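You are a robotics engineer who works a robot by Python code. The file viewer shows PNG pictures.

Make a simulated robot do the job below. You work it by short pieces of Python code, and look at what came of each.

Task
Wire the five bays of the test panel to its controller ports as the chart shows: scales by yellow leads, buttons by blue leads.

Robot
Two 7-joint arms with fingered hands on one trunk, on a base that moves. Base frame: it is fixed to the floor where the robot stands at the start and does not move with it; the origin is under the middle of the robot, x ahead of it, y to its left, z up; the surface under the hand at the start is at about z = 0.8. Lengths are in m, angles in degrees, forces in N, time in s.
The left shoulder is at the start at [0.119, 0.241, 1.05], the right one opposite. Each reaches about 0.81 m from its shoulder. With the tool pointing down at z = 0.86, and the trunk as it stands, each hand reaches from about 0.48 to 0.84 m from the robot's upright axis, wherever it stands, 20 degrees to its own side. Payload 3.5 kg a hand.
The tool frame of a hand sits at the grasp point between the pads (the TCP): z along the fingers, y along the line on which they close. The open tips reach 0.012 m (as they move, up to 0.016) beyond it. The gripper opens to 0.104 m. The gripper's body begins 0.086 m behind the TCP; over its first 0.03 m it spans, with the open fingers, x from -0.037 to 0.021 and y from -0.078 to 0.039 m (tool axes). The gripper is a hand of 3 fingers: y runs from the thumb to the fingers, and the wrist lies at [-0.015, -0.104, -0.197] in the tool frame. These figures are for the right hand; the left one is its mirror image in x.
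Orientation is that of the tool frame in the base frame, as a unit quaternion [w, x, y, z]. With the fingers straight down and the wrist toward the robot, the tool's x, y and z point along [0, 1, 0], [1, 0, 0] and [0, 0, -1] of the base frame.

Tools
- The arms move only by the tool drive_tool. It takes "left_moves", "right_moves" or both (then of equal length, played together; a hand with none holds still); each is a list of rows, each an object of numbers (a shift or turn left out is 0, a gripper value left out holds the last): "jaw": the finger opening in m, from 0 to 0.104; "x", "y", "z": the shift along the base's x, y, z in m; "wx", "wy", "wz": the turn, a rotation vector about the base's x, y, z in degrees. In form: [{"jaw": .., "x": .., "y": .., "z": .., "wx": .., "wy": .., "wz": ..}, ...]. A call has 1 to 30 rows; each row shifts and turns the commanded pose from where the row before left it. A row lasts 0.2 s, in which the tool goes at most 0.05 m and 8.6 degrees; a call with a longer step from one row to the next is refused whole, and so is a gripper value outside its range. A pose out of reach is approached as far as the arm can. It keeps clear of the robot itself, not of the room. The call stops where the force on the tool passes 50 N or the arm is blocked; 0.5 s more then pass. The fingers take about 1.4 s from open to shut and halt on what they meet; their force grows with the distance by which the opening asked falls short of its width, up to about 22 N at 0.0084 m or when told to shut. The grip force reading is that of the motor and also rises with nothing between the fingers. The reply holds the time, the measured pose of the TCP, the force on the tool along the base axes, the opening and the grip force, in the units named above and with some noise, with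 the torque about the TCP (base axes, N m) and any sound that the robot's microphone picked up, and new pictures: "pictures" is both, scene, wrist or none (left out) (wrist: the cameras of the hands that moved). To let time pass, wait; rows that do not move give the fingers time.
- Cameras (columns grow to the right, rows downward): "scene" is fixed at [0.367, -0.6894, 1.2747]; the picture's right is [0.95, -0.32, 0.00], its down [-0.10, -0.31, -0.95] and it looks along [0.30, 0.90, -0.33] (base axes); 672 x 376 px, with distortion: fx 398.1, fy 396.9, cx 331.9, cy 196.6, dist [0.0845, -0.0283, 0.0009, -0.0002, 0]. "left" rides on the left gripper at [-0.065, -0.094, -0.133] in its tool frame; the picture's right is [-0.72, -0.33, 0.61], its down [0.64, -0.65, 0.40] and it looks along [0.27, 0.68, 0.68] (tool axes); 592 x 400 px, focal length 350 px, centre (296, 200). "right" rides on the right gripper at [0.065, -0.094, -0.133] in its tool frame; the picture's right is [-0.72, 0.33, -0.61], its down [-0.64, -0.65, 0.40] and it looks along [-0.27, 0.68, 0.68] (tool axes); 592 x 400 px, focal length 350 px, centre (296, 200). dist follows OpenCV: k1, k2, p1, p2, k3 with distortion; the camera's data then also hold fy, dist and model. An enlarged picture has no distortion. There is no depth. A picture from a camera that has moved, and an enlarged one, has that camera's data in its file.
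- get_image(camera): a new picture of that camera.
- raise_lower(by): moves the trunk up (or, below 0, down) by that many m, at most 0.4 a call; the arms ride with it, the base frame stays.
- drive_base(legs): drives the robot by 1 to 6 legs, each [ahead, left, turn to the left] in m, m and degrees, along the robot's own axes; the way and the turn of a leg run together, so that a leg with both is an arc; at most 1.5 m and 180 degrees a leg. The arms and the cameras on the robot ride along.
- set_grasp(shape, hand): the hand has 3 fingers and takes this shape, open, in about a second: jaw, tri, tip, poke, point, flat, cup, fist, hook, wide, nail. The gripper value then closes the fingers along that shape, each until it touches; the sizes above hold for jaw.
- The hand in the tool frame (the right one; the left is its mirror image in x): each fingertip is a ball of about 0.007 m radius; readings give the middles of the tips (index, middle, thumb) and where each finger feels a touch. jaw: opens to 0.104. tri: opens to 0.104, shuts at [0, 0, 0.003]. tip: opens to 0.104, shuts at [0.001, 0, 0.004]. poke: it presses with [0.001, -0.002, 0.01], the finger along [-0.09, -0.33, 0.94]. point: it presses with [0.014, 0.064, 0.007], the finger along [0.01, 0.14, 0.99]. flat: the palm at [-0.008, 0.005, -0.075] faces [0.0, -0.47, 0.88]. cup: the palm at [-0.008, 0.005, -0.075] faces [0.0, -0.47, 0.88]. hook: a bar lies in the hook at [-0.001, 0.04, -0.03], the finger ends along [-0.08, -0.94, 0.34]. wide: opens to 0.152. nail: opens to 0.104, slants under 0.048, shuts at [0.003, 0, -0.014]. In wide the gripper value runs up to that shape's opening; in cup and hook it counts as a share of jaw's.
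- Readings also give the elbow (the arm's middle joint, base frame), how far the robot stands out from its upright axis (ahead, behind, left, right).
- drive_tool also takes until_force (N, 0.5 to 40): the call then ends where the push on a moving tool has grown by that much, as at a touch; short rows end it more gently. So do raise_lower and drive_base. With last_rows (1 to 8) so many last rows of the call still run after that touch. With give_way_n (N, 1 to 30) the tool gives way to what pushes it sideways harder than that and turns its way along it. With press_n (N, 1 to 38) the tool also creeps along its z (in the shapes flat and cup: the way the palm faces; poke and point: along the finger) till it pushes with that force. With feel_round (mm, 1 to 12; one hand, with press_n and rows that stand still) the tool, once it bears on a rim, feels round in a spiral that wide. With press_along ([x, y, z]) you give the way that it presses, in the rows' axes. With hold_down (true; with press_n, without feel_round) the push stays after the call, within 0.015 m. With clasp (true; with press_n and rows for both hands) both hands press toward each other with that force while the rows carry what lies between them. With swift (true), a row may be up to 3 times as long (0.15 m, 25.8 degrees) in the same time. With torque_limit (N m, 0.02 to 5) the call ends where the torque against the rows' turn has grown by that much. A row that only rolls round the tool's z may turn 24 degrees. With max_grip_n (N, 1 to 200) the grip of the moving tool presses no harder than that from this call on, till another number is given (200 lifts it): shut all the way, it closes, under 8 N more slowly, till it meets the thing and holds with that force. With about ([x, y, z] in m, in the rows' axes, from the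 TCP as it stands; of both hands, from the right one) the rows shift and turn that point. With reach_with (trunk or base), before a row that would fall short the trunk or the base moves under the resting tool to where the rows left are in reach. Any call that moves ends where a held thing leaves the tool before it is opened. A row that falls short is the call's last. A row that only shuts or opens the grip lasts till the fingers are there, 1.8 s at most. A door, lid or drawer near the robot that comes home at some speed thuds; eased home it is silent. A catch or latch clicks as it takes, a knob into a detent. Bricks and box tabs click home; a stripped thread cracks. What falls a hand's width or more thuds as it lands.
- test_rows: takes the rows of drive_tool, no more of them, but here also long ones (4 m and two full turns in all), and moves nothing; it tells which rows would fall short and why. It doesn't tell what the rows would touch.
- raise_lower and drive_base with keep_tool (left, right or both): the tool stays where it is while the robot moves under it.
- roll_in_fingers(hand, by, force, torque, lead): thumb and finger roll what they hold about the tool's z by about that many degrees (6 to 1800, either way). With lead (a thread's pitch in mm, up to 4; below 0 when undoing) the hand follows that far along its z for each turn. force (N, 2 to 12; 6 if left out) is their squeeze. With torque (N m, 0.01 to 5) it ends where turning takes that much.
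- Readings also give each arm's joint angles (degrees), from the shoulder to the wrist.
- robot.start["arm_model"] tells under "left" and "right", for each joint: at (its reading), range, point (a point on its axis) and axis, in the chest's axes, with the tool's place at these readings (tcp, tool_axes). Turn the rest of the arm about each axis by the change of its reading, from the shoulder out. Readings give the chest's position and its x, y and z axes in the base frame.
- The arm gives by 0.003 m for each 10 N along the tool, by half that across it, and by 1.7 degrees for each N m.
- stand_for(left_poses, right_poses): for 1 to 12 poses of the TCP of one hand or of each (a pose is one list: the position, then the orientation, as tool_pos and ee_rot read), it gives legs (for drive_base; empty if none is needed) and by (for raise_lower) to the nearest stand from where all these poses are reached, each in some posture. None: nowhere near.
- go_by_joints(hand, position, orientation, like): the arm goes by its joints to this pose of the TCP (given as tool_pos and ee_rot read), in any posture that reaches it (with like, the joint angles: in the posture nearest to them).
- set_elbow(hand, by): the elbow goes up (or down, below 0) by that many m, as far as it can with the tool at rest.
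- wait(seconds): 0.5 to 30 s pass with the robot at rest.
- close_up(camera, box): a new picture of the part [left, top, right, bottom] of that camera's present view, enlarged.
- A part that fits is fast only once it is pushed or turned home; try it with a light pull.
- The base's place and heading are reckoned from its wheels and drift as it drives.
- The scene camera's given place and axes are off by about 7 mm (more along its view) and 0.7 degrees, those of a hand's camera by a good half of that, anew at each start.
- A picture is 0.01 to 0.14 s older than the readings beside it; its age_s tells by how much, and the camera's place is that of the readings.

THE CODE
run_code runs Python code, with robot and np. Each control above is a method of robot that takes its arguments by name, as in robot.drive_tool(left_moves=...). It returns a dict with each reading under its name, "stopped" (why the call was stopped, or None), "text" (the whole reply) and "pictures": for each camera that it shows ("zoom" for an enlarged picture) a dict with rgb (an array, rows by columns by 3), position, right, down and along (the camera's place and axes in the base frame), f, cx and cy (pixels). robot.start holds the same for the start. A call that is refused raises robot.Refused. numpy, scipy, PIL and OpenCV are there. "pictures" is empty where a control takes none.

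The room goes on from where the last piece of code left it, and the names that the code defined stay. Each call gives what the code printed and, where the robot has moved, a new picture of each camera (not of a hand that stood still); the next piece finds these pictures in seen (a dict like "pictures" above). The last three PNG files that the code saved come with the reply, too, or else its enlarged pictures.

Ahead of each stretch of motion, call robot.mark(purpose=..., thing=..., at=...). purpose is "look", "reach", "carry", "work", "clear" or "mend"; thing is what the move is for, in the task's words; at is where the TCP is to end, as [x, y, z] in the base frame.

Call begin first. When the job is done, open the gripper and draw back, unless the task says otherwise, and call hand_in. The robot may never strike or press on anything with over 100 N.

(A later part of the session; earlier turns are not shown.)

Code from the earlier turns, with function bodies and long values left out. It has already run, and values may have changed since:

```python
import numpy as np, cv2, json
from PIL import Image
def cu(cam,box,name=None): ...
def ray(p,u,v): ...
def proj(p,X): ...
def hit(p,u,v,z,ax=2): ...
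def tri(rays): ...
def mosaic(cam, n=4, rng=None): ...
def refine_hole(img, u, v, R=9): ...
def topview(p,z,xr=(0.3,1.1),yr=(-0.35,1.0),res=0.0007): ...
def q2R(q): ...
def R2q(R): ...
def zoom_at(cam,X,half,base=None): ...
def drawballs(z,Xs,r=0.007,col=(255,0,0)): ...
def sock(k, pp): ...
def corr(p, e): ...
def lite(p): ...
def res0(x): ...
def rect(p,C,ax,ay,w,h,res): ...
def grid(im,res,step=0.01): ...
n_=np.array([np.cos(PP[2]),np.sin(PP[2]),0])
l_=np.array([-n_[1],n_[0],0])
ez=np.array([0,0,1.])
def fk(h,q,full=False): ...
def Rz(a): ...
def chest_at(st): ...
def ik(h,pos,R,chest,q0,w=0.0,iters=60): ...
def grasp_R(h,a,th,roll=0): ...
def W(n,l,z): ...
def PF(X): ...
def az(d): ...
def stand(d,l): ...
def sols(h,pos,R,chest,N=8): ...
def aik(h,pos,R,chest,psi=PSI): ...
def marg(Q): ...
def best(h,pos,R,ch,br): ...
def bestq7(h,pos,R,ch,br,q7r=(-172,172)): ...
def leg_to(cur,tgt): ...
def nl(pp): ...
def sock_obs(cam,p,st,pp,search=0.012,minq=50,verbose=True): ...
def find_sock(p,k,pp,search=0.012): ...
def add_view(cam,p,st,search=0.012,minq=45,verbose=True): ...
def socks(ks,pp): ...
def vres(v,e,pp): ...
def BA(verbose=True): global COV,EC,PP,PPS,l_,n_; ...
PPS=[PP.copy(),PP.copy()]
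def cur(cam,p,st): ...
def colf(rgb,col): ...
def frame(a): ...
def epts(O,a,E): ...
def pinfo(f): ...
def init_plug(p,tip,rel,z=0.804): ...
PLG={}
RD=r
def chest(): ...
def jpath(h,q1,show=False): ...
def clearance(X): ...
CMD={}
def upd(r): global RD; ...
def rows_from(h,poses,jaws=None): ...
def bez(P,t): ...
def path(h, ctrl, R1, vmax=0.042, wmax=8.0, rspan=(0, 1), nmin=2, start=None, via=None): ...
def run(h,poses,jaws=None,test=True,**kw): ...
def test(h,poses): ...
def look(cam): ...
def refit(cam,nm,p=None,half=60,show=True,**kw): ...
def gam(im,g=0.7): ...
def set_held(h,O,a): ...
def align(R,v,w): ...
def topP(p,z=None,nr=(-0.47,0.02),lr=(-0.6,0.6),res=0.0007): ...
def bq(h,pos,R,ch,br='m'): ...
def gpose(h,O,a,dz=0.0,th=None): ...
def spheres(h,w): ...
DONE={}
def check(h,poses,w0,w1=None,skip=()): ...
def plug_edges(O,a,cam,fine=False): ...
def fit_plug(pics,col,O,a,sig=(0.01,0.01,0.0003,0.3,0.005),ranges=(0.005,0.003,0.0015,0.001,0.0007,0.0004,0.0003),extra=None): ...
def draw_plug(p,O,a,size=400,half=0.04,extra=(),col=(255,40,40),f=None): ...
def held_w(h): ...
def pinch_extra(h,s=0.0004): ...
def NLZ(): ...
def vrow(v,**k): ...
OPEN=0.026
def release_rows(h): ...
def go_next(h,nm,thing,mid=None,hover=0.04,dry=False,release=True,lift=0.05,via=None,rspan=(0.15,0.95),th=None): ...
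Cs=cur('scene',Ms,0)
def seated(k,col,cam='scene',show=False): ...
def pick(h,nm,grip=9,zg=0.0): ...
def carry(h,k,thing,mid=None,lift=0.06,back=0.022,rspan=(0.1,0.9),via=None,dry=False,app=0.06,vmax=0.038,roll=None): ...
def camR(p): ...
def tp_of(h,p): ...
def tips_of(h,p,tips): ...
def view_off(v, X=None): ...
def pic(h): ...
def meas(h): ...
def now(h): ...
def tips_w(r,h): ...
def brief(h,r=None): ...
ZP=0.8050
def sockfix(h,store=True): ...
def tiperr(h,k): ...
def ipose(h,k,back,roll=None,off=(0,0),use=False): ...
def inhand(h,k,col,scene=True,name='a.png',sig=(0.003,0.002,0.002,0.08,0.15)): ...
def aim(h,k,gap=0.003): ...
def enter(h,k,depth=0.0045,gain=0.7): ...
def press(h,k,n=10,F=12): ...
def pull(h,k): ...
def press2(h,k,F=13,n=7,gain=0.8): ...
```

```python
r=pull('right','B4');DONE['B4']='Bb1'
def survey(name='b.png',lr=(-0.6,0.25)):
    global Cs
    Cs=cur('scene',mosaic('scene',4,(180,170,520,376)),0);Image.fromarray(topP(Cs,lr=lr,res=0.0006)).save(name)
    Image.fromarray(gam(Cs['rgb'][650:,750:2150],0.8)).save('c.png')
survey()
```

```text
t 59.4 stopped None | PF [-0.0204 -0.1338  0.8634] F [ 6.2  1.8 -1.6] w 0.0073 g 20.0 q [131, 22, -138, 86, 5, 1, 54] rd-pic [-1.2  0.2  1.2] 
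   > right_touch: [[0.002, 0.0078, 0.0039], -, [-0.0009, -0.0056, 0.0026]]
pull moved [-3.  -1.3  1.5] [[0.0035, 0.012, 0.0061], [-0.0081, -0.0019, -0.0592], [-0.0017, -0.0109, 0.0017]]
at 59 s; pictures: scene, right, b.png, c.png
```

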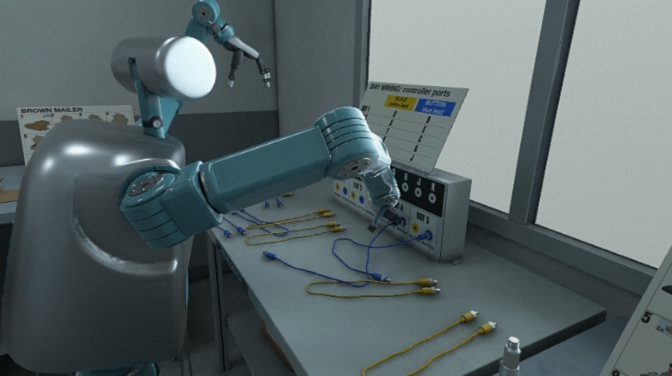

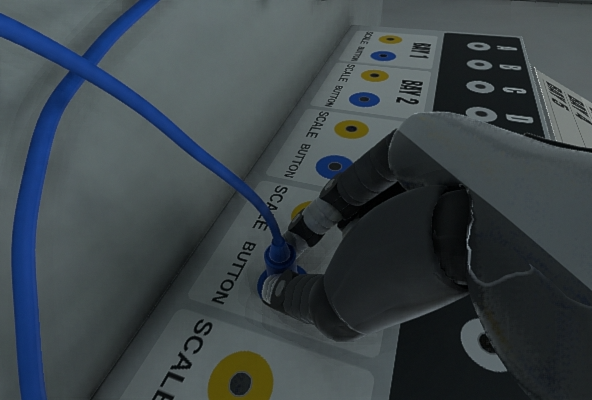

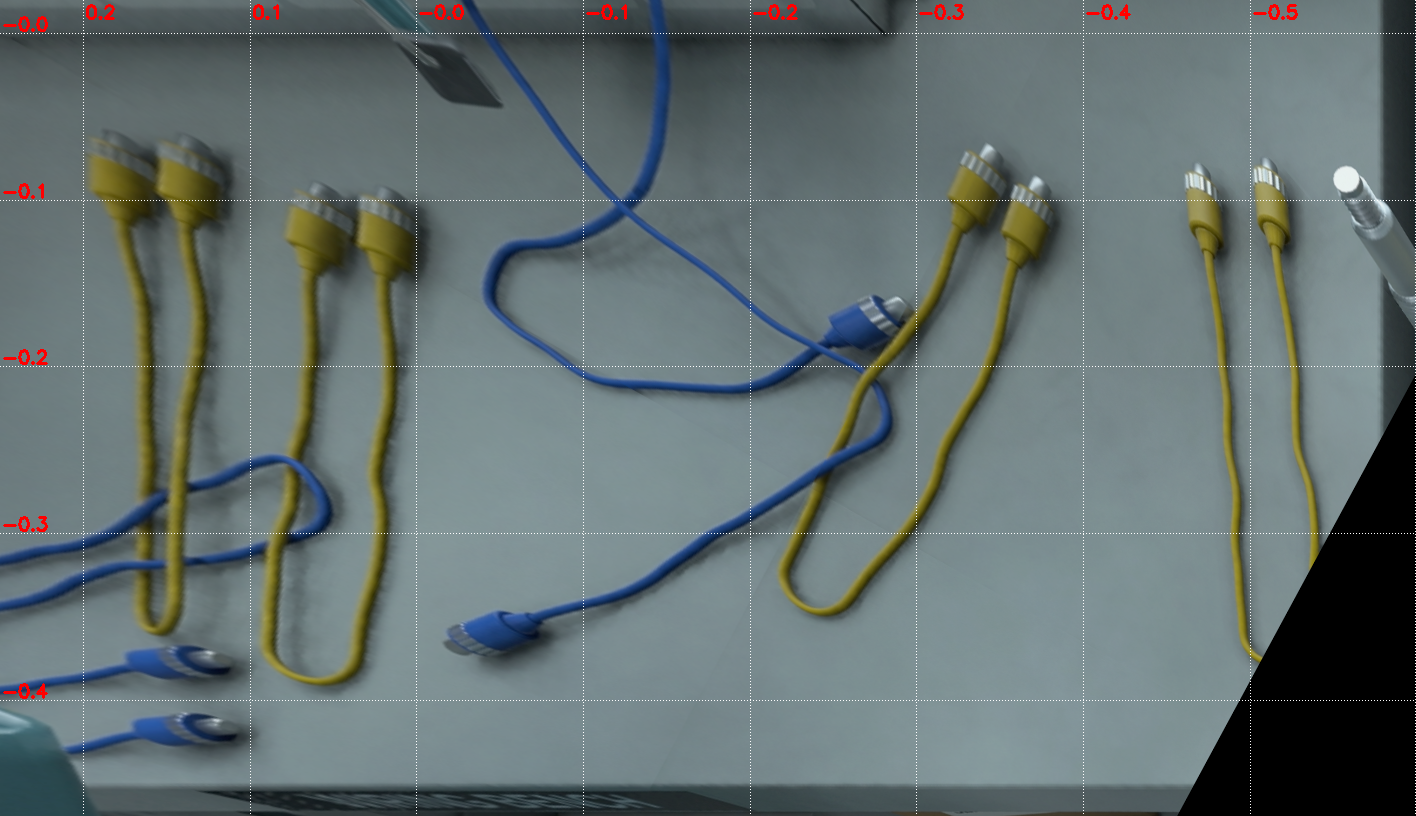

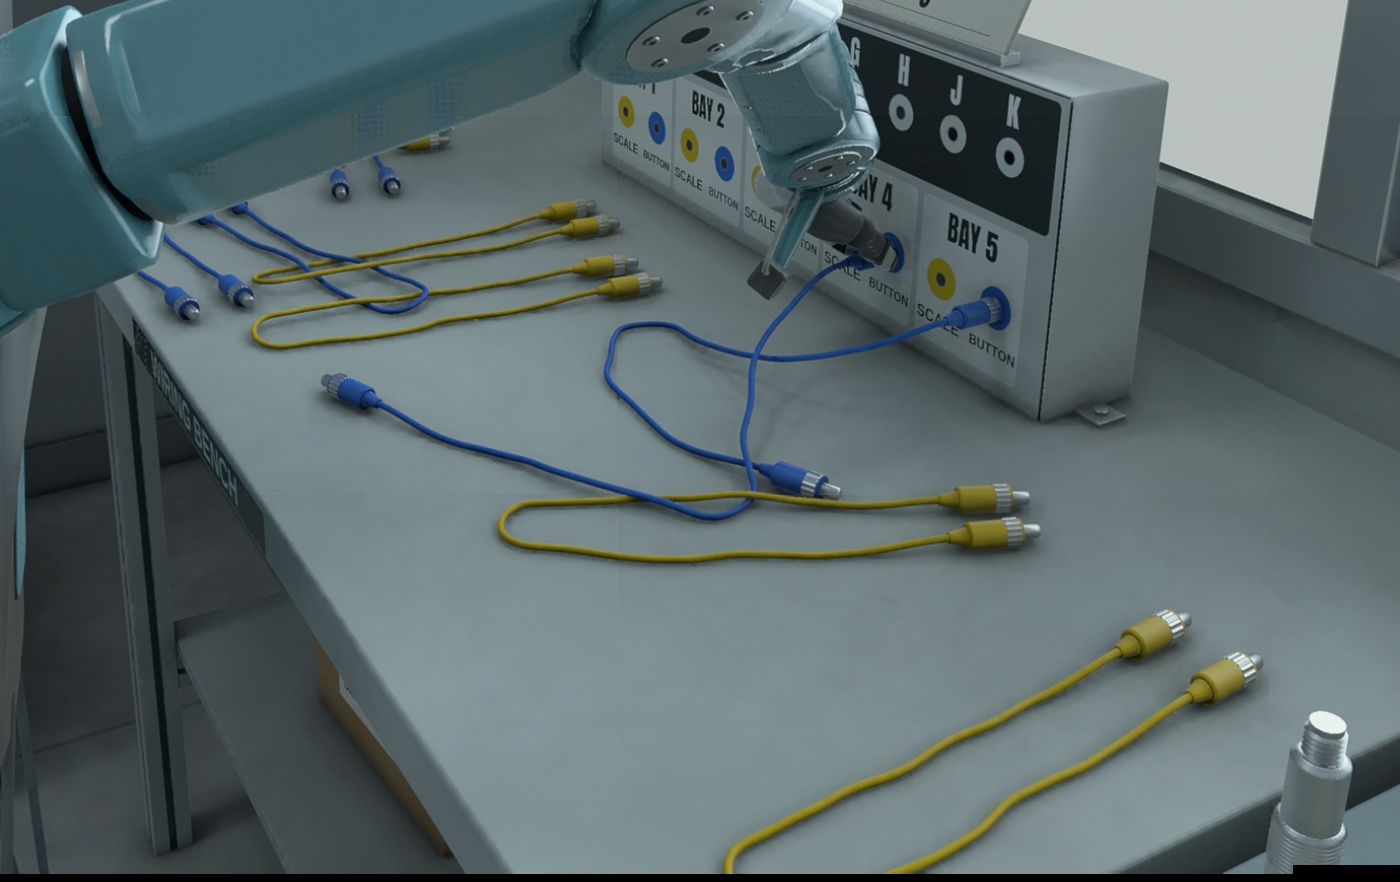

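```python
def locate(nm,n,l,azd,pics=None,show=None):
    pics=pics or [Cs];a=az(azd);O=W(n,l,ZP)+0.018*a;bst=None
    for dn,dl in[(0,0),(0.005,0),(-0.005,0),(0,0.006),(0,-0.006)]:
        f=fit_plug(pics,nm[0],O+dn*n_+dl*l_,a,sig=(0.01,0.01,0.0003,0.3,0.003),ranges=(0.005,0.004,0.003,0.0015,0.001,0.001))
        if f is not None and(bst is None or sum(f['n'])>sum(bst['n'])): bst=f
    PLG[nm]=bst;print(nm,pinfo(bst));return draw_plug(pics[0],bst['O'],bst['a'],400,0.05)
def refit(cam,nm,half=60,name='a.png'):
    p=pic(cam);O=PLG[nm]['O'].copy();O[2]=ZP;a=PLG[nm]['a'].copy();a[2]=0
    z=cur(cam,zoom_at(cam,O-0.018*a,half,p),len(PPS)-1);bst=None;u,v=frame(a)
    for ds,du in[(0,0),(0.004,0),(-0.004,0),(0,0.004),(0,-0.004)]:
        f=fit_plug([z],nm[0],O+ds*a+du*u,a,sig=(0.01,0.01,0.001,0.3,0.02))
        if f is not None and(bst is None or sum(f['n'])>sum(bst['n'])): bst=f
        if bst is not None and sum(bst['n'])>=76: break
    f=bst;print(nm,pinfo(f),'moved',((f['O']-O)@NLZ()*1e3).round(1));PLG[nm]=f
    Image.fromarray(draw_plug(z,f['O'],f['a'],500,0.04)).save(name)
def pick(h,nm,grip=9,zg=0.0,th=None):
    f=PLG[nm];p,R=gpose(h,f['O'],f['a'],zg+np.clip((f['O']-0.018*f['a'])[2]-ZP,-0.0015,0.004),th)
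    want=p-meas(h)[0]+RD[h+'_tool_pos']
    ps=path(h,[p+[0,0,0.02],p],R,vmax=0.018,rspan=(0,0.6));r=run(h,ps,[OPEN if abs(RD[h+'_grip_width']-OPEN)>0.005 else None]+[None]*(len(ps)-1))
    if r['stopped']: return
    d=want-r[h+'_tool_pos'];rows=[];print('short of aim',(d@NLZ()*1e3).round(1))
    if (abs(d[2])>0.0009 and r[h+'_force'][2]<2.5) or np.linalg.norm(d[:2])>0.003: rows.append(vrow(d*[0.4,0.4,0.8]))
    r=upd(robot.drive_tool(**{h+'_moves':rows+[dict(jaw=0.0),dict(),dict()]},max_grip_n=grip));CMD.pop(h,None);brief(h);print(r[h+'_fingertips'])
    T=tips_w(RD,h);M=(T[0]+T[2])/2;u,v=frame(f['a']);O=f['O']+u*((M-f['O'])@u)
    set_held(h,O,f['a']);z=cur(h,zoom_at(h,O-0.026*f['a'],55,pic(h)),len(PPS)-1)
    g=fit_plug([z],nm[0],O,f['a'],sig=(0.002,0.001,0.0015,0.05,0.05),ranges=(0.003,0.0015,0.001,0.0007,0.0004),extra=pinch_extra(h,0.0006));set_held(h,g['O'],g['a'])
    d=M-g['O'];print(pinfo(g),'\n pinch s %.1f over %.1f'%(d@g['a']*1e3,d@frame(g['a'])[1]*1e3))
    Image.fromarray(draw_plug(z,g['O'],g['a'],500,0.032,f=g)).save('a.png')
def pull(h,k):
    p0=np.array(RD[h+'_tool_pos']);r=upd(robot.drive_tool(**{h+'_moves':[dict()]*4},press_n=2,press_along=(-n_).tolist()));brief(h);print('pull moved',((r[h+'_tool_pos']-p0)@NLZ()*1e3).round(1),r[h+'_fingertips']);return r
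im=locate('Y2a',-0.1,-0.335,-22)
r=go_next('right','Y2a','yellow lead for bay 4 scale',lift=0.06)
refit('right','Y2a');Image.fromarray(seated('B4','B')).save('b.png')
```

```text
Y2a O [-0.085  -0.3472  0.805 ] az -25.8 pitch 0.0 n [13, 10, 9, 8, 0, 0, 0] res [0.06, 0.33, 0.14, 0.29, None, None, None] sd [0.3 0.6 0.3 1.9 0.2]
9 min clear panel/table/body-table/plugs [49. 40. 68. 23.] every row is in reach
opened 0.0249 None None
t 63.7 stopped None | PF [-0.1066 -0.3404  0.8501] F [ 0.5 -0.2 -0.6] w 0.0246 g 0.1 q [134, 62, -137, 118, 21, -27, 22] rd-pic [0.5 1.8 0.2] err [-2.7 -2.3  1.5] 0.3
Y2a O [-0.0834 -0.3478  0.806 ] az -25.4 pitch 0.6 n [14, 8, 7, 16, 9, 11, 10] res [-0.01, 0.08, 0.01, 0.01, -0.21, -0.0, 0.05] sd [0.5 0.3 0.3 0.3 0.3] moved [ 1.6 -0.5  1. ]
B4 front to socket [ 0.4 -0.2 -0.4] [9, 0, 10, 0, 0, 0, 0]
at 64 s; pictures: scene, right, a.png, b.png
```

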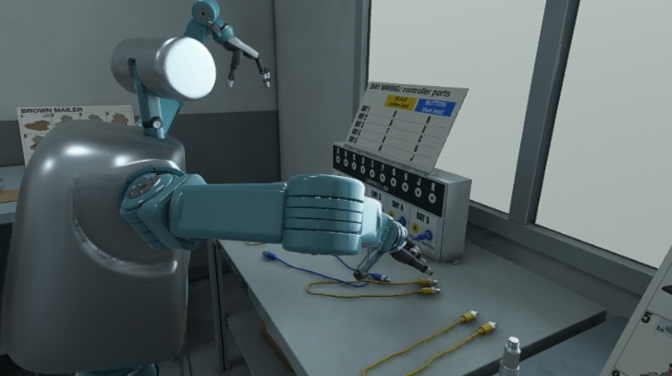

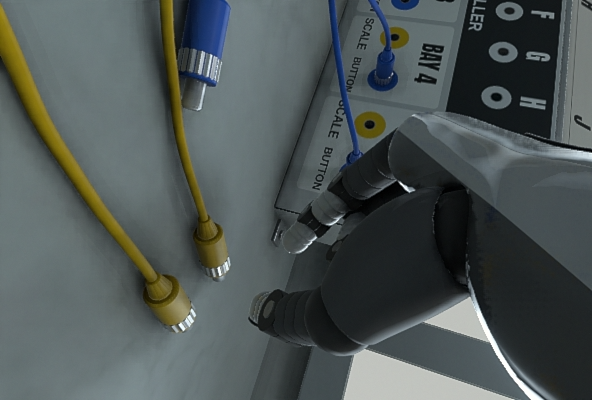

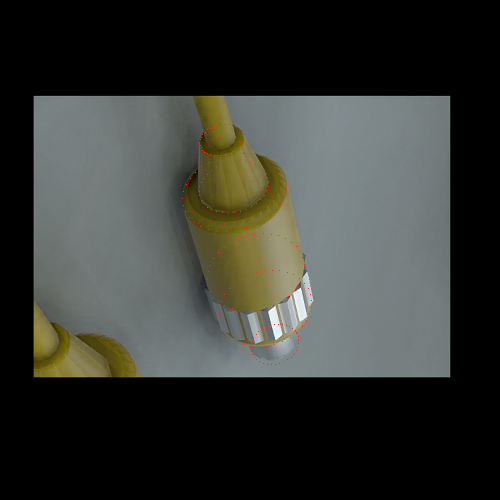

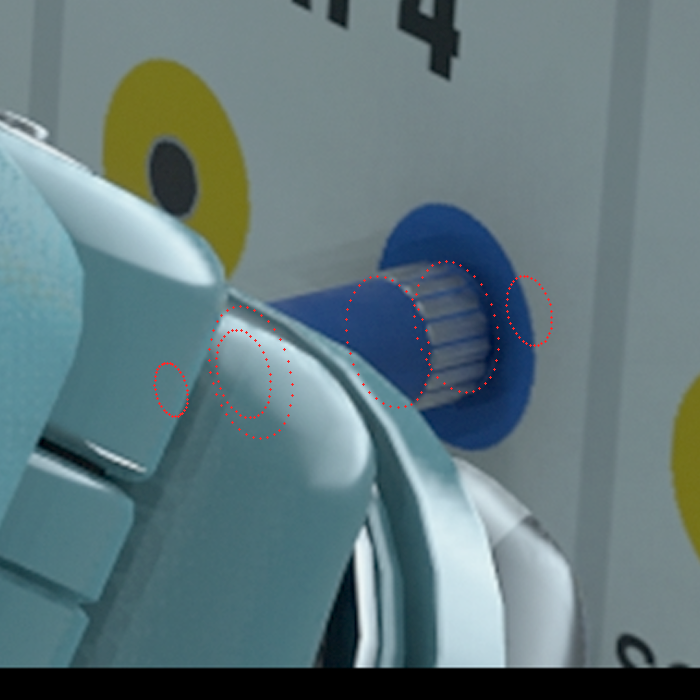

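```python
pick('right','Y2a')
def carry(h,k,thing,mid=None,lift=0.06,back=0.021,rspan=(0.1,0.9),via=None,dry=False,app=0.05,up=0.01,vmax=0.038,roll=None,show=False):
    p1,R1=ipose(h,k,back,roll);p0,_=now(h)
    ps=path(h,[p0+[0,0,lift]]+(list(mid) if mid is not None else [])+[p1-app*n_+[0,0,up],p1],R1,vmax=vmax,rspan=rspan,via=via)
    t=test(h,ps).split('\n')[0];print(len(ps),check(h,ps[1:],0.015),t)
    if show: print(PF(np.array([x[0] for x in ps])).round(3))
    if dry or 'every row' not in t: return None
    robot.mark(purpose='carry',thing=thing,at=ipose(h,k,0,roll)[0].tolist())
    r=run(h,ps);print(r[h+'_fingertips']);return r
carry('right','S4','',lift=0.13,mid=[W(-0.1,-0.08,0.97),W(-0.07,-0.07,0.9)],app=0.025,up=0.005,dry=True,show=True)
```

```text
t 65.0 stopped None | PF [-0.1037 -0.3383  0.8096] F [-0.6 -0.2  1.5] w 0.0246 g 0.1 q [119, 63, -126, 115, 15, -28, 21] rd-pic [0.1 2.7 0.1] err [-1.3  0.4  0.2] 0.3
   > right_touch: [[0.0026, 0.0219, 0.013], -, -]
short of aim [ 1.7 -1.3 -0.1]
t 66.4 stopped None | PF [-0.1035 -0.3382  0.8098] F [ 0.1 -0.1  2.6] w 0.0074 g 9.2 q [119, 63, -126, 115, 15, -28, 21] rd-pic [ 0.1  2.6 -0. ] 
   > right_touch: [[0.0009, 0.0084, 0.0059], -, [0.0007, -0.0065, 0.0027]]
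[[-0.0003, 0.0122, 0.004], [-0.0088, -0.004, -0.0498], [0.0001, -0.0115, 0.0034]]
O [-0.0845 -0.3469  0.806 ] az -26.9 pitch 0.3 n [4, 7, 0, 14, 5, 9, 10] res [0.11, 0.13, None, 0.04, -0.21, 0.05, -0.02] sd [0.5 0.4 0.2 0.6 0.5] 
 pinch s -18.1 over 1.6
12 min clear panel/table/body-table/plugs [31. 51. 79. 11.] every row is in reach
[[-0.104 -0.336  0.827]
 [-0.103 -0.322  0.859]
 [-0.102 -0.296  0.885]
 [-0.1   -0.264  0.904]
 [-0.098 -0.23   0.916]
 [-0.095 -0.195  0.923]
 [-0.091 -0.16   0.924]
 [-0.085 -0.127  0.92 ]
 [-0.077 -0.1    0.907]
 [-0.067 -0.082  0.887]
 [-0.053 -0.078  0.868]
 [-0.042 -0.079  0.862]]
at 66 s; pictures: scene, right, a.png
```

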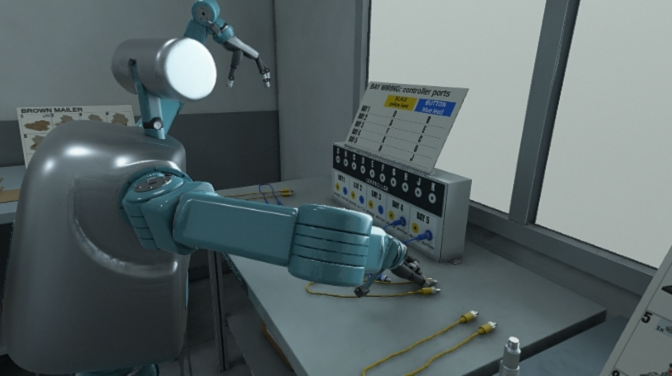

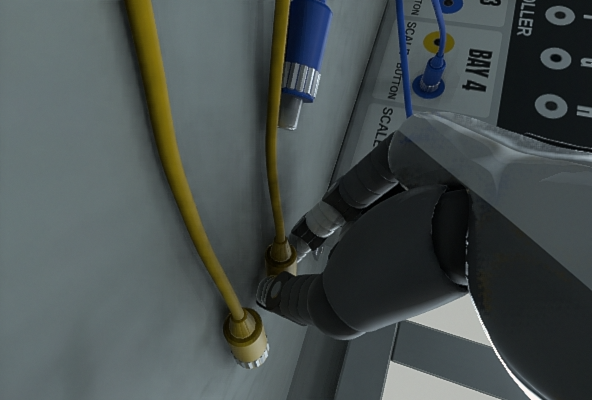

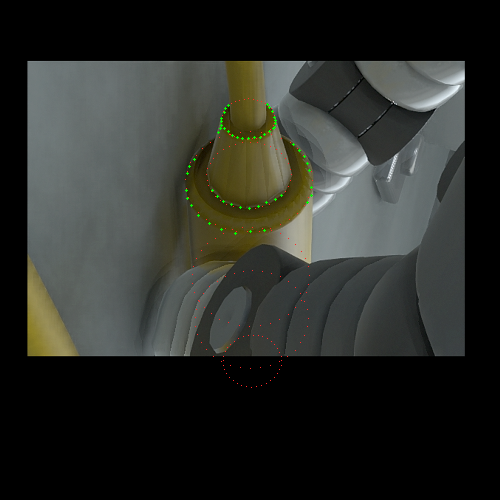

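```python
def colf(rgb,col):
    f=rgb.astype(np.float32);s=f.sum(2)+30
    return ((f[...,0]-f[...,2])/s+0.025)/0.22 if col=='Y' else ((f[...,2]-f[...,1])/s-0.01)/0.18
r=carry('right','S4','yellow lead plug to bay 4 scale socket',lift=0.13,mid=[W(-0.1,-0.08,0.97),W(-0.07,-0.07,0.9)],app=0.025,up=0.005)
if r and not r['stopped']:
    sockfix('right');f=inhand('right','S4','Y')
```

```text
12 min clear panel/table/body-table/plugs [31. 51. 79. 11.] every row is in reach
t 69.4 stopped None | PF [-0.041  -0.0772  0.8612] F [ 0.5 -0.2 -0.5] w 0.0067 g 4.5 q [122, 24, -122, 91, 45, -12, 3] rd-pic [-1.8  0.  -0.6] err [ 1.   1.7 -0.7] 0.5
   > right_touch: [[0.0004, 0.0067, 0.0048], -, [-0.0006, -0.007, 0.0034]]
[[0.0, 0.0118, 0.0047], [-0.0079, -0.0022, -0.0562], [0.0006, -0.0126, 0.0029]]
sockets ['A', 'G', 'S1', 'B1', 'S2', 'B2'] true-reported [ 0.  -0.4 -0.5]
n [20, 10, 0, 15, 10, 10, 8] res [0.05, 0.05, None, 0.0, -0.02, 0.0, 0.02] 
  tip-socket (array([-10.7,   1.4,  -0. ]), array([1.5, 2.1])) pinch s -17.0 over 1.1 side 0.5
at 70 s; pictures: scene, right, a.png
```

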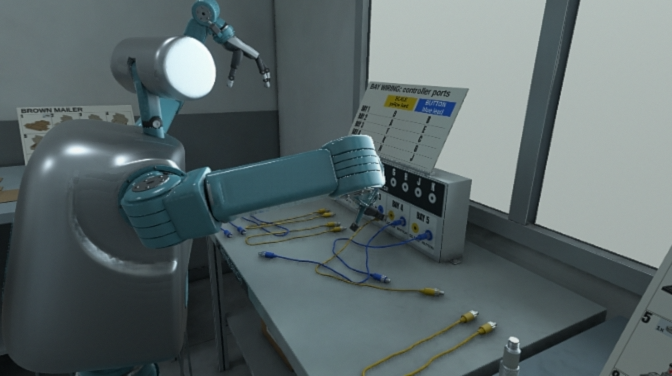

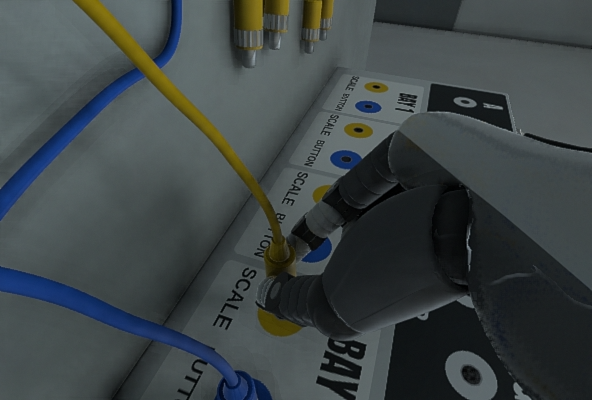

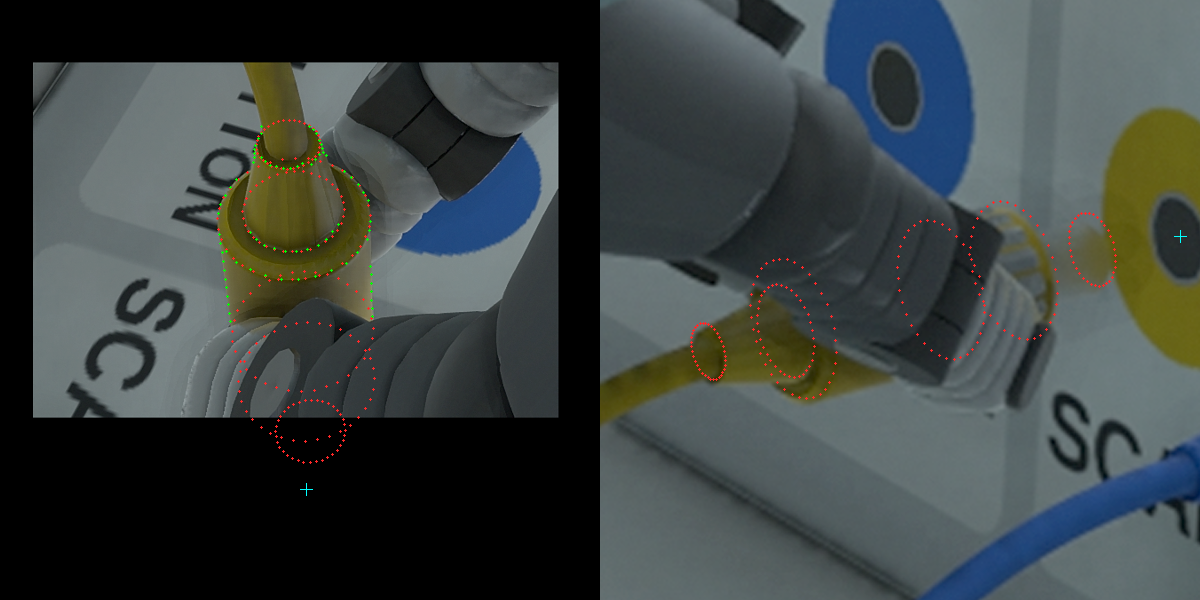

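```python
def press2(h,k,F=16,n=8,gain=1.0,bias=0.0,first=False):
    e,an=tiperr(h,k);c=(gain*0.022*np.radians(an[0])+(-bias if h=='right' else bias))*l_+gain*0.022*np.radians(an[1])*ez
    c=c*min(1,0.003/max(1e-9,np.linalg.norm(c)))
    rows=[vrow(c/2),vrow(c/2)]+[dict() for i in range(n-2)]
    if first: rows[0]['jaw']=0.0
    r=upd(robot.drive_tool(**{h+'_moves':rows},max_grip_n=20,press_n=F,press_along=n_.tolist()));brief(h);print(r[h+'_fingertips']);return r
def gauge(h,k,col,name='a.png',store=False,scene=True):
    sockfix(h,store);inhand(h,k,col,name=name,scene=scene);return tiperr(h,k)
def seat(h,k,col,do_aim=True,scene=True):
    if do_aim:
        r=aim(h,k)
        if r['stopped']: return False
        e,an=gauge(h,k,col,'b.png',True,scene)
        if np.hypot(e[1],e[2])>2.6 or e[0]>-0.7: print('aim off');return False
    r=enter(h,k,0.005);e,an=gauge(h,k,col,'c.png',scene=scene)
    if e[0]<1.8 or np.abs(an).max()>7: print('not entered');return False
    for i in range(3):
        r=press2(h,k,F=16+i,bias=0.0008 if i==0 else 0,first=(i==0));e,an=gauge(h,k,col,scene=scene)
        if 'snap' in r['text']: break
        if np.abs(an).max()>9: print('cocked');return False
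    else: print('no snap');return False
    r=pull(h,k);return True
ok=seat('right','S4','Y');print(ok)
```

```text
t 70.7 stopped None | PF [-0.0325 -0.0796  0.8628] F [ 0.7 -0.4  1. ] w 0.0067 g 4.2 q [126, 20, -128, 88, 51, -9, 4] rd-pic [0.1 1.2 1.1] err [ 0.6 -1.8  0.5] 0.6
   > right_touch: [[0.0007, 0.0072, 0.0049], -, [-0.0002, -0.0066, 0.0032]]
sockets ['A', 'B', 'G', 'S1', 'B1', 'S2', 'B2'] true-reported [ 0.2  0.8 -0.7]
n [20, 10, 0, 15, 10, 11, 10] res [0.06, 0.04, None, 0.0, 0.0, 0.01, 0.03] 
  tip-socket (array([-2.1, -0.9,  0.3]), array([-0.5,  0.1])) pinch s -17.1 over 1.1 side 0.5
t 72.3 stopped None | PF [-0.0249 -0.0774  0.8627] F [-4.1  0.5  0. ] w 0.0065 g 9.1 q [126, 19, -130, 86, 53, -7, 4] rd-pic [-2.7  1.   0.9] 
   > right_touch: [[0.0007, 0.0068, 0.0051], -, [0.0006, -0.0068, 0.0029]]
(array([5.5, 1.3, 0.1]), array([-0.4,  0.1]))
sockets ['A', 'B', 'G', 'S1', 'B1', 'S2', 'B2'] true-reported [-0.9  0.6 -0.5]
n [18, 10, 0, 16, 10, 9, 10] res [0.08, 0.07, None, 0.02, 0.0, 0.04, 0.01] 
  tip-socket (array([ 2.7, -0.1,  0.5]), array([-3.1,  1.6])) pinch s -15.6 over 0.9 side 0.7
t 74.3 stopped None | PF [-0.0163 -0.0785  0.8633] F [-10.5  -0.1   0. ] w 0.0062 g 20.1 q [128, 16, -134, 82, 56, -3, 4] rd-pic [-1.2  0.8  1.8] 
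   > right_touch: [[0.0024, 0.0071, 0.0033], -, [0.0024, -0.0068, 0.0039]]
   > heard: snap
[[0.0022, 0.0112, 0.0033], [-0.0079, -0.002, -0.058], [0.0016, -0.0122, 0.003]]
sockets ['A', 'B', 'C', 'G', 'S1', 'B1', 'S2', 'B2', 'S3'] true-reported [-0.3  0.8 -0.4]
n [15, 10, 0, 16, 10, 8, 10] res [0.06, 0.06, None, 0.01, 0.0, 0.04, 0.01] 
  tip-socket (array([10.7, -0.2,  0.4]), array([-1.3,  0.6])) pinch s -15.7 over 1.2 side 0.7
t 75.4 stopped None | PF [-0.0202 -0.0809  0.8627] F [ 3.5  1.2 -0.2] w 0.0058 g 19.9 q [127, 18, -132, 84, 54, -6, 4] rd-pic [0.8 1.3 1.1] 
   > right_touch: [[0.0011, 0.0081, 0.0045], -, [-0.0003, -0.0072, 0.0036]]
pull moved [-2.  -1.8 -1.3] [[0.0022, 0.0112, 0.0033], [-0.0082, -0.0031, -0.0576], [-0.0009, -0.0121, 0.0031]]
True
at 75 s; pictures: scene, right, b.png, c.png, a.png
```

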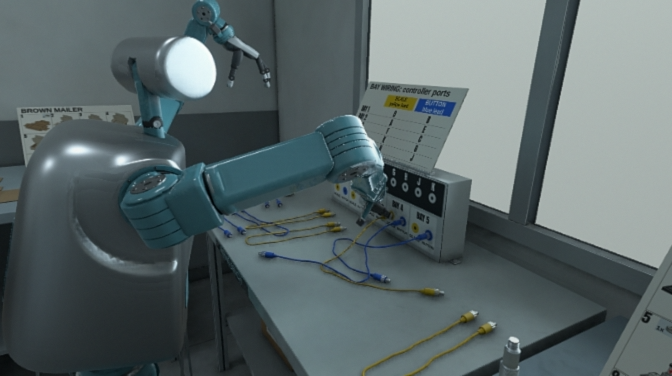

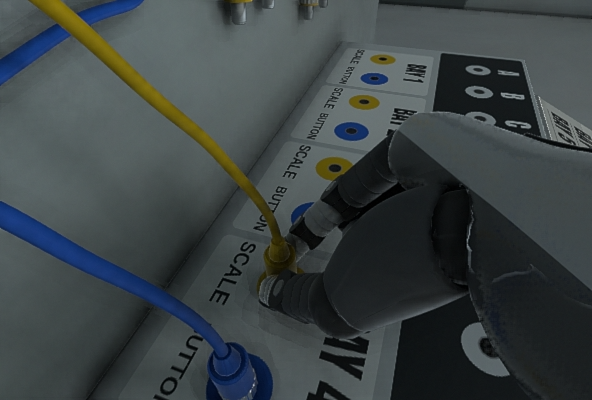

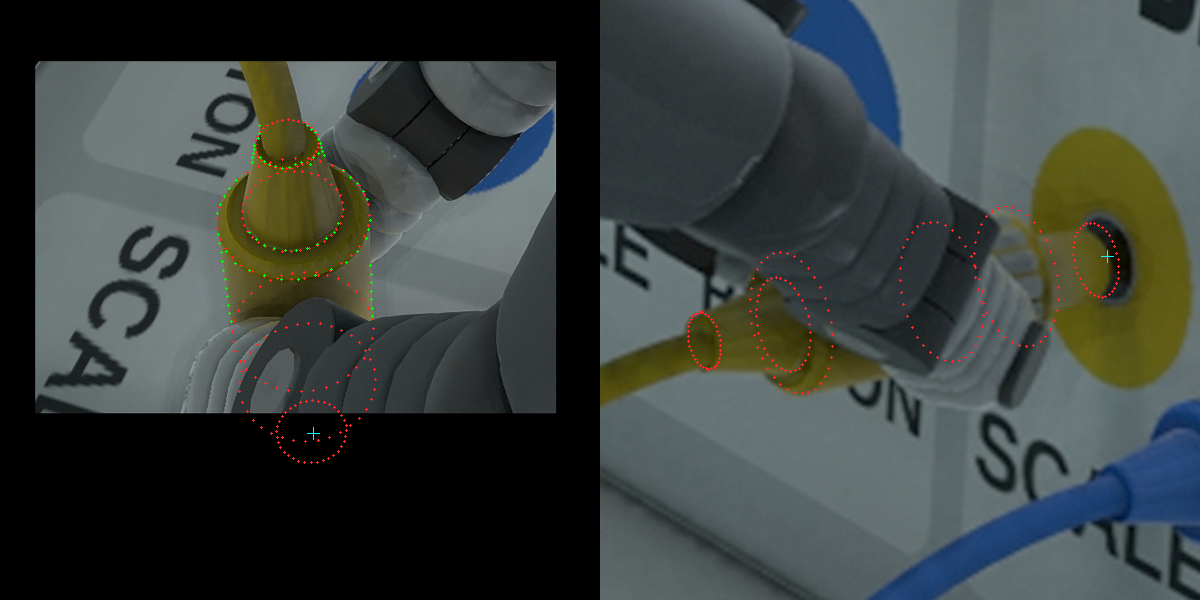

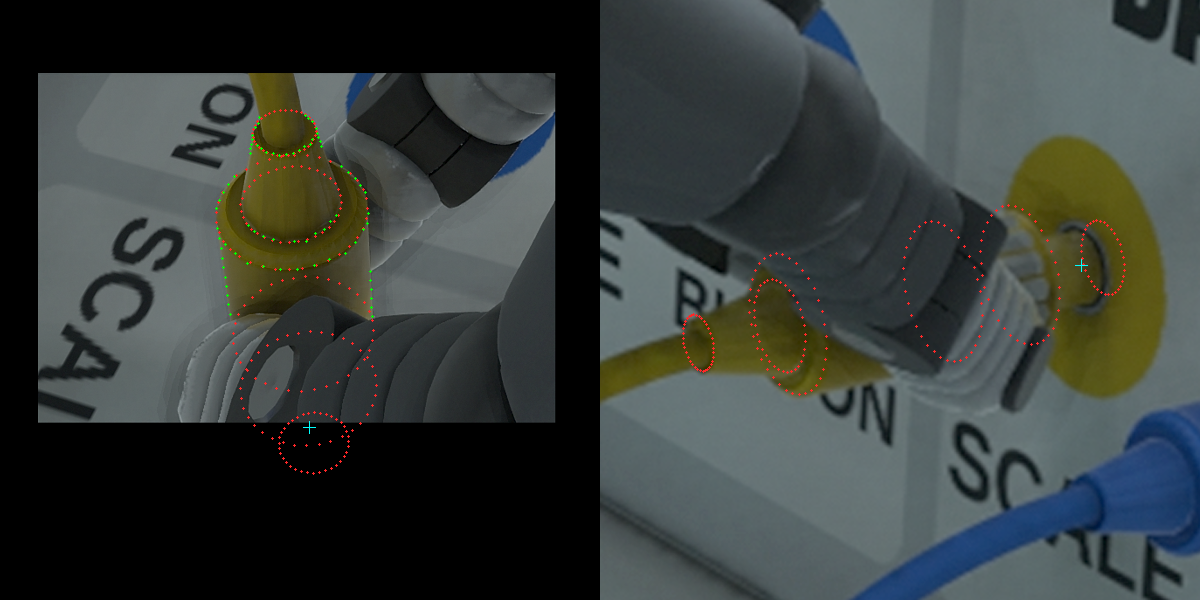

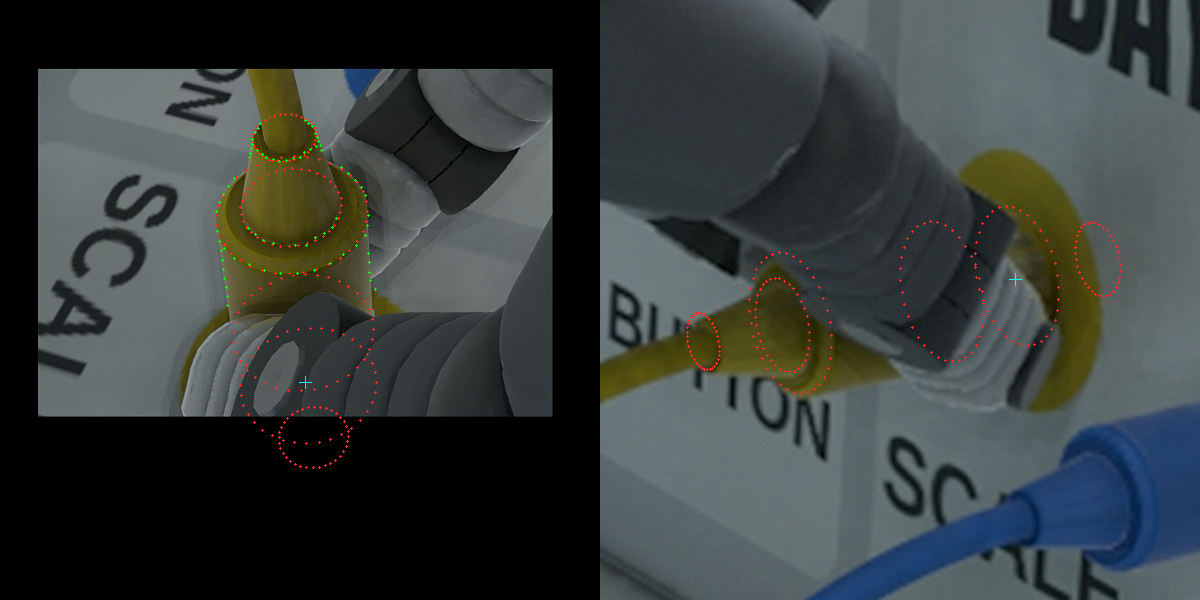

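```python
DONE['S4']='Y2a'
def enter(h,k,depth=0.0045,gain=0.7):
    e,_=tiperr(h,k);e=e/1e3;robot.mark(purpose='work',thing='plug into socket '+k,at=ipose(h,k,0)[0].tolist())
    c=-gain*(e[1]*l_+e[2]*ez)+DRIFT[h]*l_;gap=-e[0];first=max(0.0003,gap-0.0012);rest=gap+depth-first;m=max(2,int(np.ceil(rest/0.002)))
    rows=[vrow(c+first*n_)]+[vrow(rest/m*n_) for i in range(m)]
    r=upd(robot.drive_tool(**{h+'_moves':rows},until_force=4.5));CMD.pop(h,None);brief(h);print(tiperr(h,k));return r
DRIFT={'right':-0.0005,'left':0.0}
Cs=cur('scene',mosaic('scene',4,(340,280,520,376)),0);im=locate('Y1a',-0.115,-0.478,5)
r=go_next('right','Y1a','yellow lead for bay 5 scale',lift=0.10,mid=[W(-0.1,-0.25,0.95)])
refit('right','Y1a');print(PF(np.array(RD['right_elbow'])));survey()
```

```text
Y1a O [-0.0968 -0.4751  0.805 ] az 4.9 pitch 0.0 n [24, 10, 11, 16, 0, 0, 0] res [0.08, -0.01, 0.07, 0.07, None, None, None] sd [0.5 0.3 0.3 0.7 0.2]
13 min clear panel/table/body-table/plugs [46. 40. 68. 49.] every row is in reach
opened 0.0277 None None
t 80.3 stopped None | PF [-0.1167 -0.4788  0.8493] F [-0.1  0.2  0.2] w 0.0277 g 0.0 q [121, 76, -121, 79, -20, 47, 34] rd-pic [-1.6  0.7  1.3] err [ 1.  -1.9  0.7] 0.4
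Y1a O [-0.0957 -0.4742  0.8056] az 4.2 pitch 0.4 n [15, 10, 10, 16, 5, 11, 10] res [0.01, 0.09, -0.0, -0.01, -0.28, -0.0, 0.02] sd [0.5 0.3 0.3 0.3 0.3] moved [1.1 0.9 0.6]
[-0.5208 -0.5723  1.0617]
at 80 s; pictures: scene, right, a.png, b.png, c.png
```

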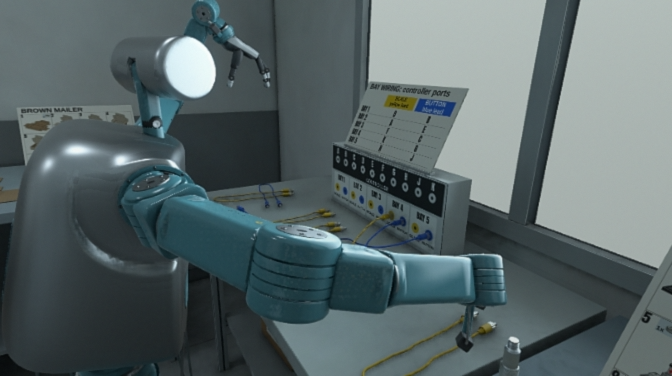

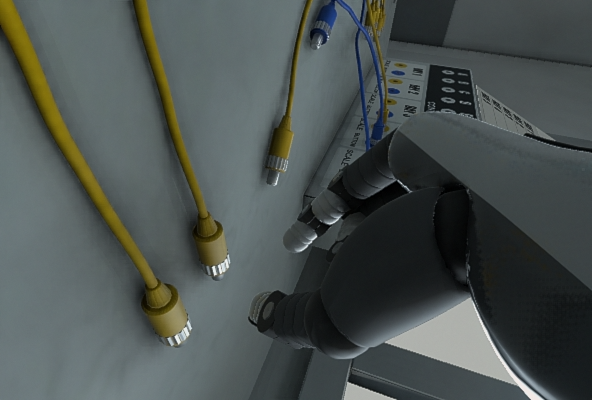

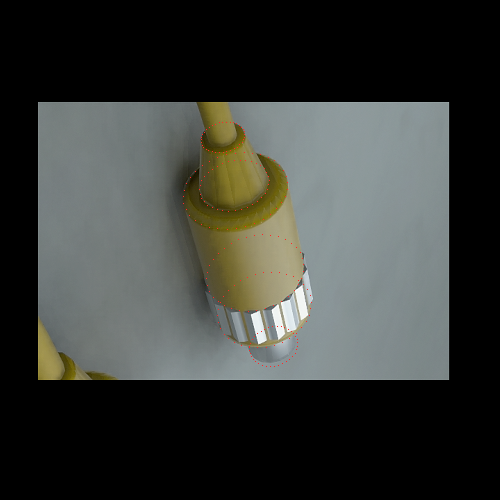

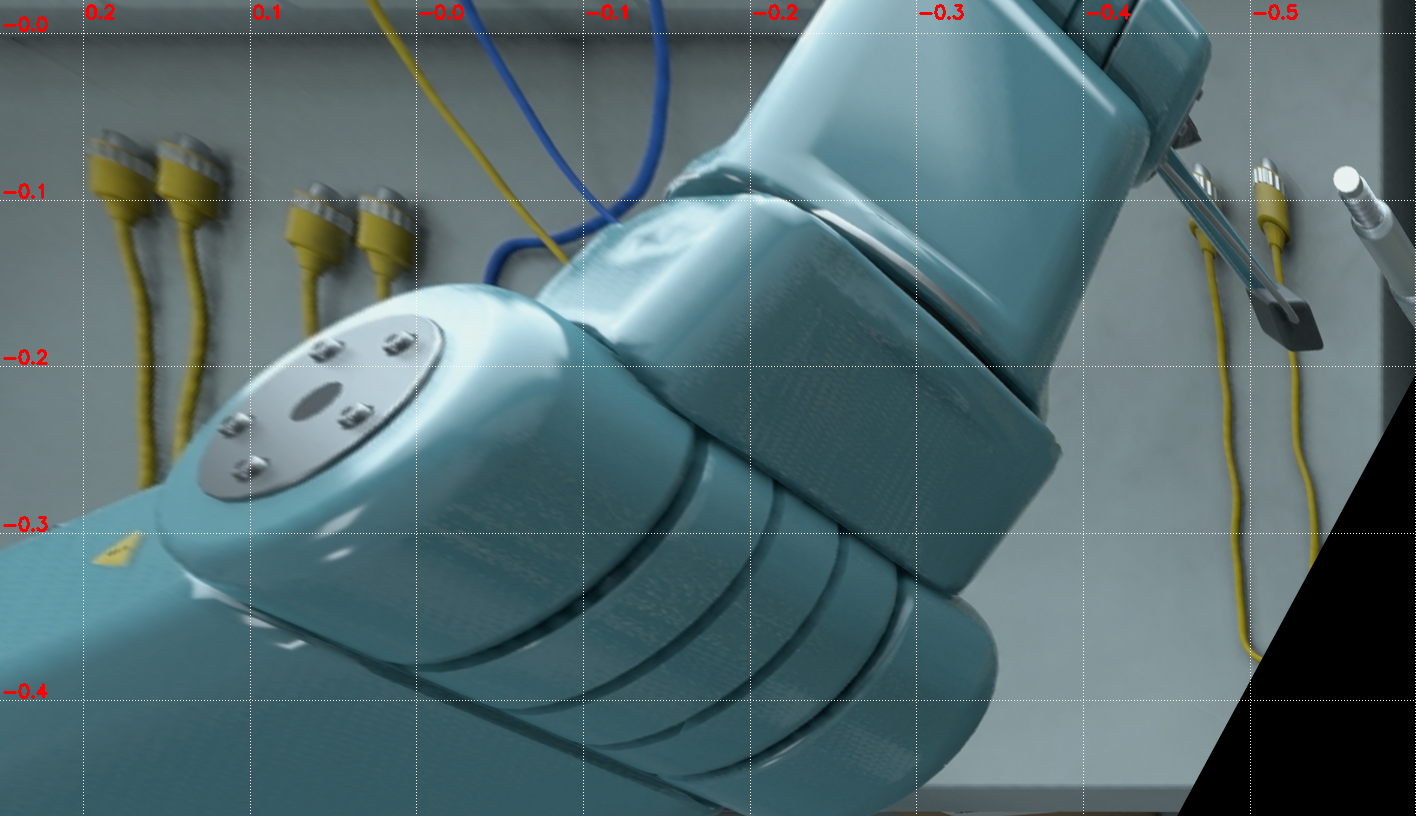

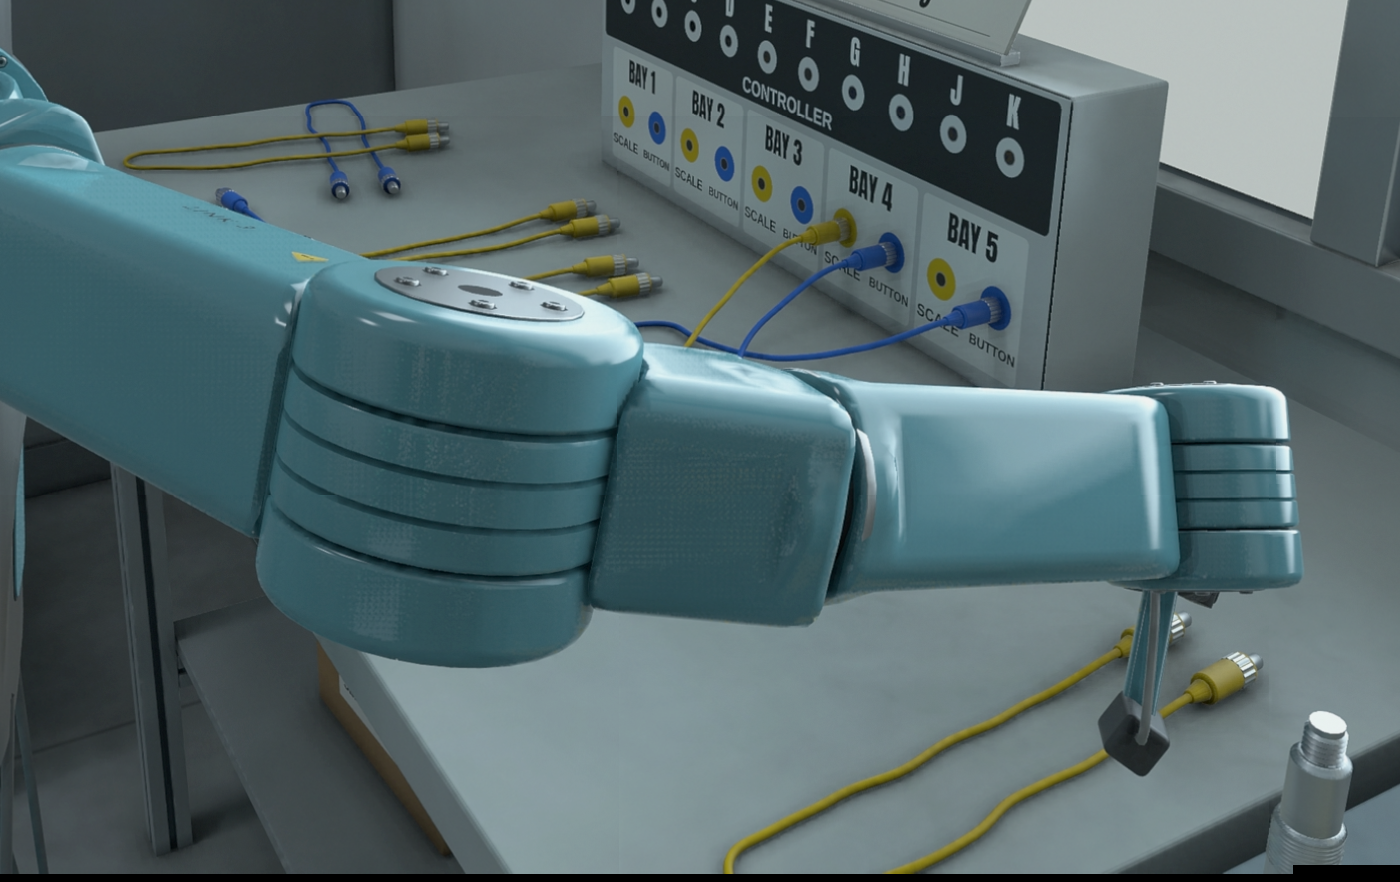

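```python
pick('right','Y1a')
if RD['right_gripper_force']>4:
    r=carry('right','S5','yellow lead plug to bay 5 scale socket',lift=0.16,mid=[W(-0.22,-0.25,0.97),W(-0.16,-0.14,0.94),W(-0.08,-0.182,0.90)],app=0.025,up=0.008,show=True)
    if r and not r['stopped']: print(gauge('right','S5','Y',store=True));survey()
```

```text
t 81.6 stopped None | PF [-0.1169 -0.4745  0.8097] F [-0.5  0.1 -0.5] w 0.0277 g 0.1 q [114, 74, -120, 79, -16, 42, 27] rd-pic [-1.9  0.7  2.1] err [-0.3  1.2  0.6] 0.4
short of aim [ 0.6 -1.1 -1.4]
t 83.0 stopped None | PF [-0.1171 -0.4757  0.8099] F [0.7 0.5 2.5] w 0.0092 g 9.1 q [113, 74, -120, 79, -16, 43, 27] rd-pic [-1.2  1.5  1.5] 
   > right_touch: [[0.0007, 0.0078, 0.0068], -, [-0.0001, -0.0081, 0.0026]]
[[0.001, 0.0106, 0.0039], [-0.009, -0.0038, -0.0493], [-0.0006, -0.0149, 0.0029]]
O [-0.0983 -0.4761  0.8065] az 3.7 pitch 0.0 n [10, 7, 0, 14, 8, 11, 9] res [-0.02, 0.17, None, 0.03, -0.06, 0.13, -0.03] sd [0.5 0.4 0.1 0.6 0.3] 
 pinch s -16.3 over 1.0
14 min clear panel/table/body-table/plugs [29. 52. 80. 10.] every row is in reach
[[-0.118 -0.475  0.827]
 [-0.122 -0.465  0.86 ]
 [-0.13  -0.443  0.89 ]
 [-0.138 -0.415  0.911]
 [-0.147 -0.382  0.927]
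 [-0.153 -0.346  0.936]
 [-0.156 -0.309  0.941]
 [-0.155 -0.272  0.941]
 [-0.148 -0.236  0.936]
 [-0.132 -0.205  0.925]
 [-0.107 -0.185  0.907]
 [-0.077 -0.179  0.886]
 [-0.051 -0.18   0.867]
 [-0.04  -0.18   0.861]]
t 86.4 stopped None | PF [-0.0405 -0.1799  0.8596] F [0.3 0.6 0.5] w 0.0088 g 4.4 q [118, 41, -117, 94, -100, 12, 137] rd-pic [-0.7  1.8  2.8] err [-0.7  0.5 -1.7] 0.2
   > right_touch: [[0.0013, 0.0056, 0.0052], -, [0.0002, -0.0086, 0.003]]
[[0.0013, 0.011, 0.0047], [-0.0092, -0.0026, -0.0583], [0.0008, -0.0144, 0.0032]]
sockets ['A', 'B', 'C', 'J', 'S1', 'B1', 'S2', 'B2', 'S3'] true-reported [0.3 1.2 0.8]
n [21, 10, 0, 15, 10, 11, 10] res [0.07, 0.03, None, 0.0, -0.0, 0.02, 0.02] 
  tip-socket (array([-10.2,   2.2,  -0.4]), array([-0.1,  3.1])) pinch s -17.0 over 0.9 side 0.5
(array([-10.2,   2.2,  -0.4]), array([-0.1,  3.1]))
at 86 s; pictures: scene, right, a.png, b.png, c.png
```

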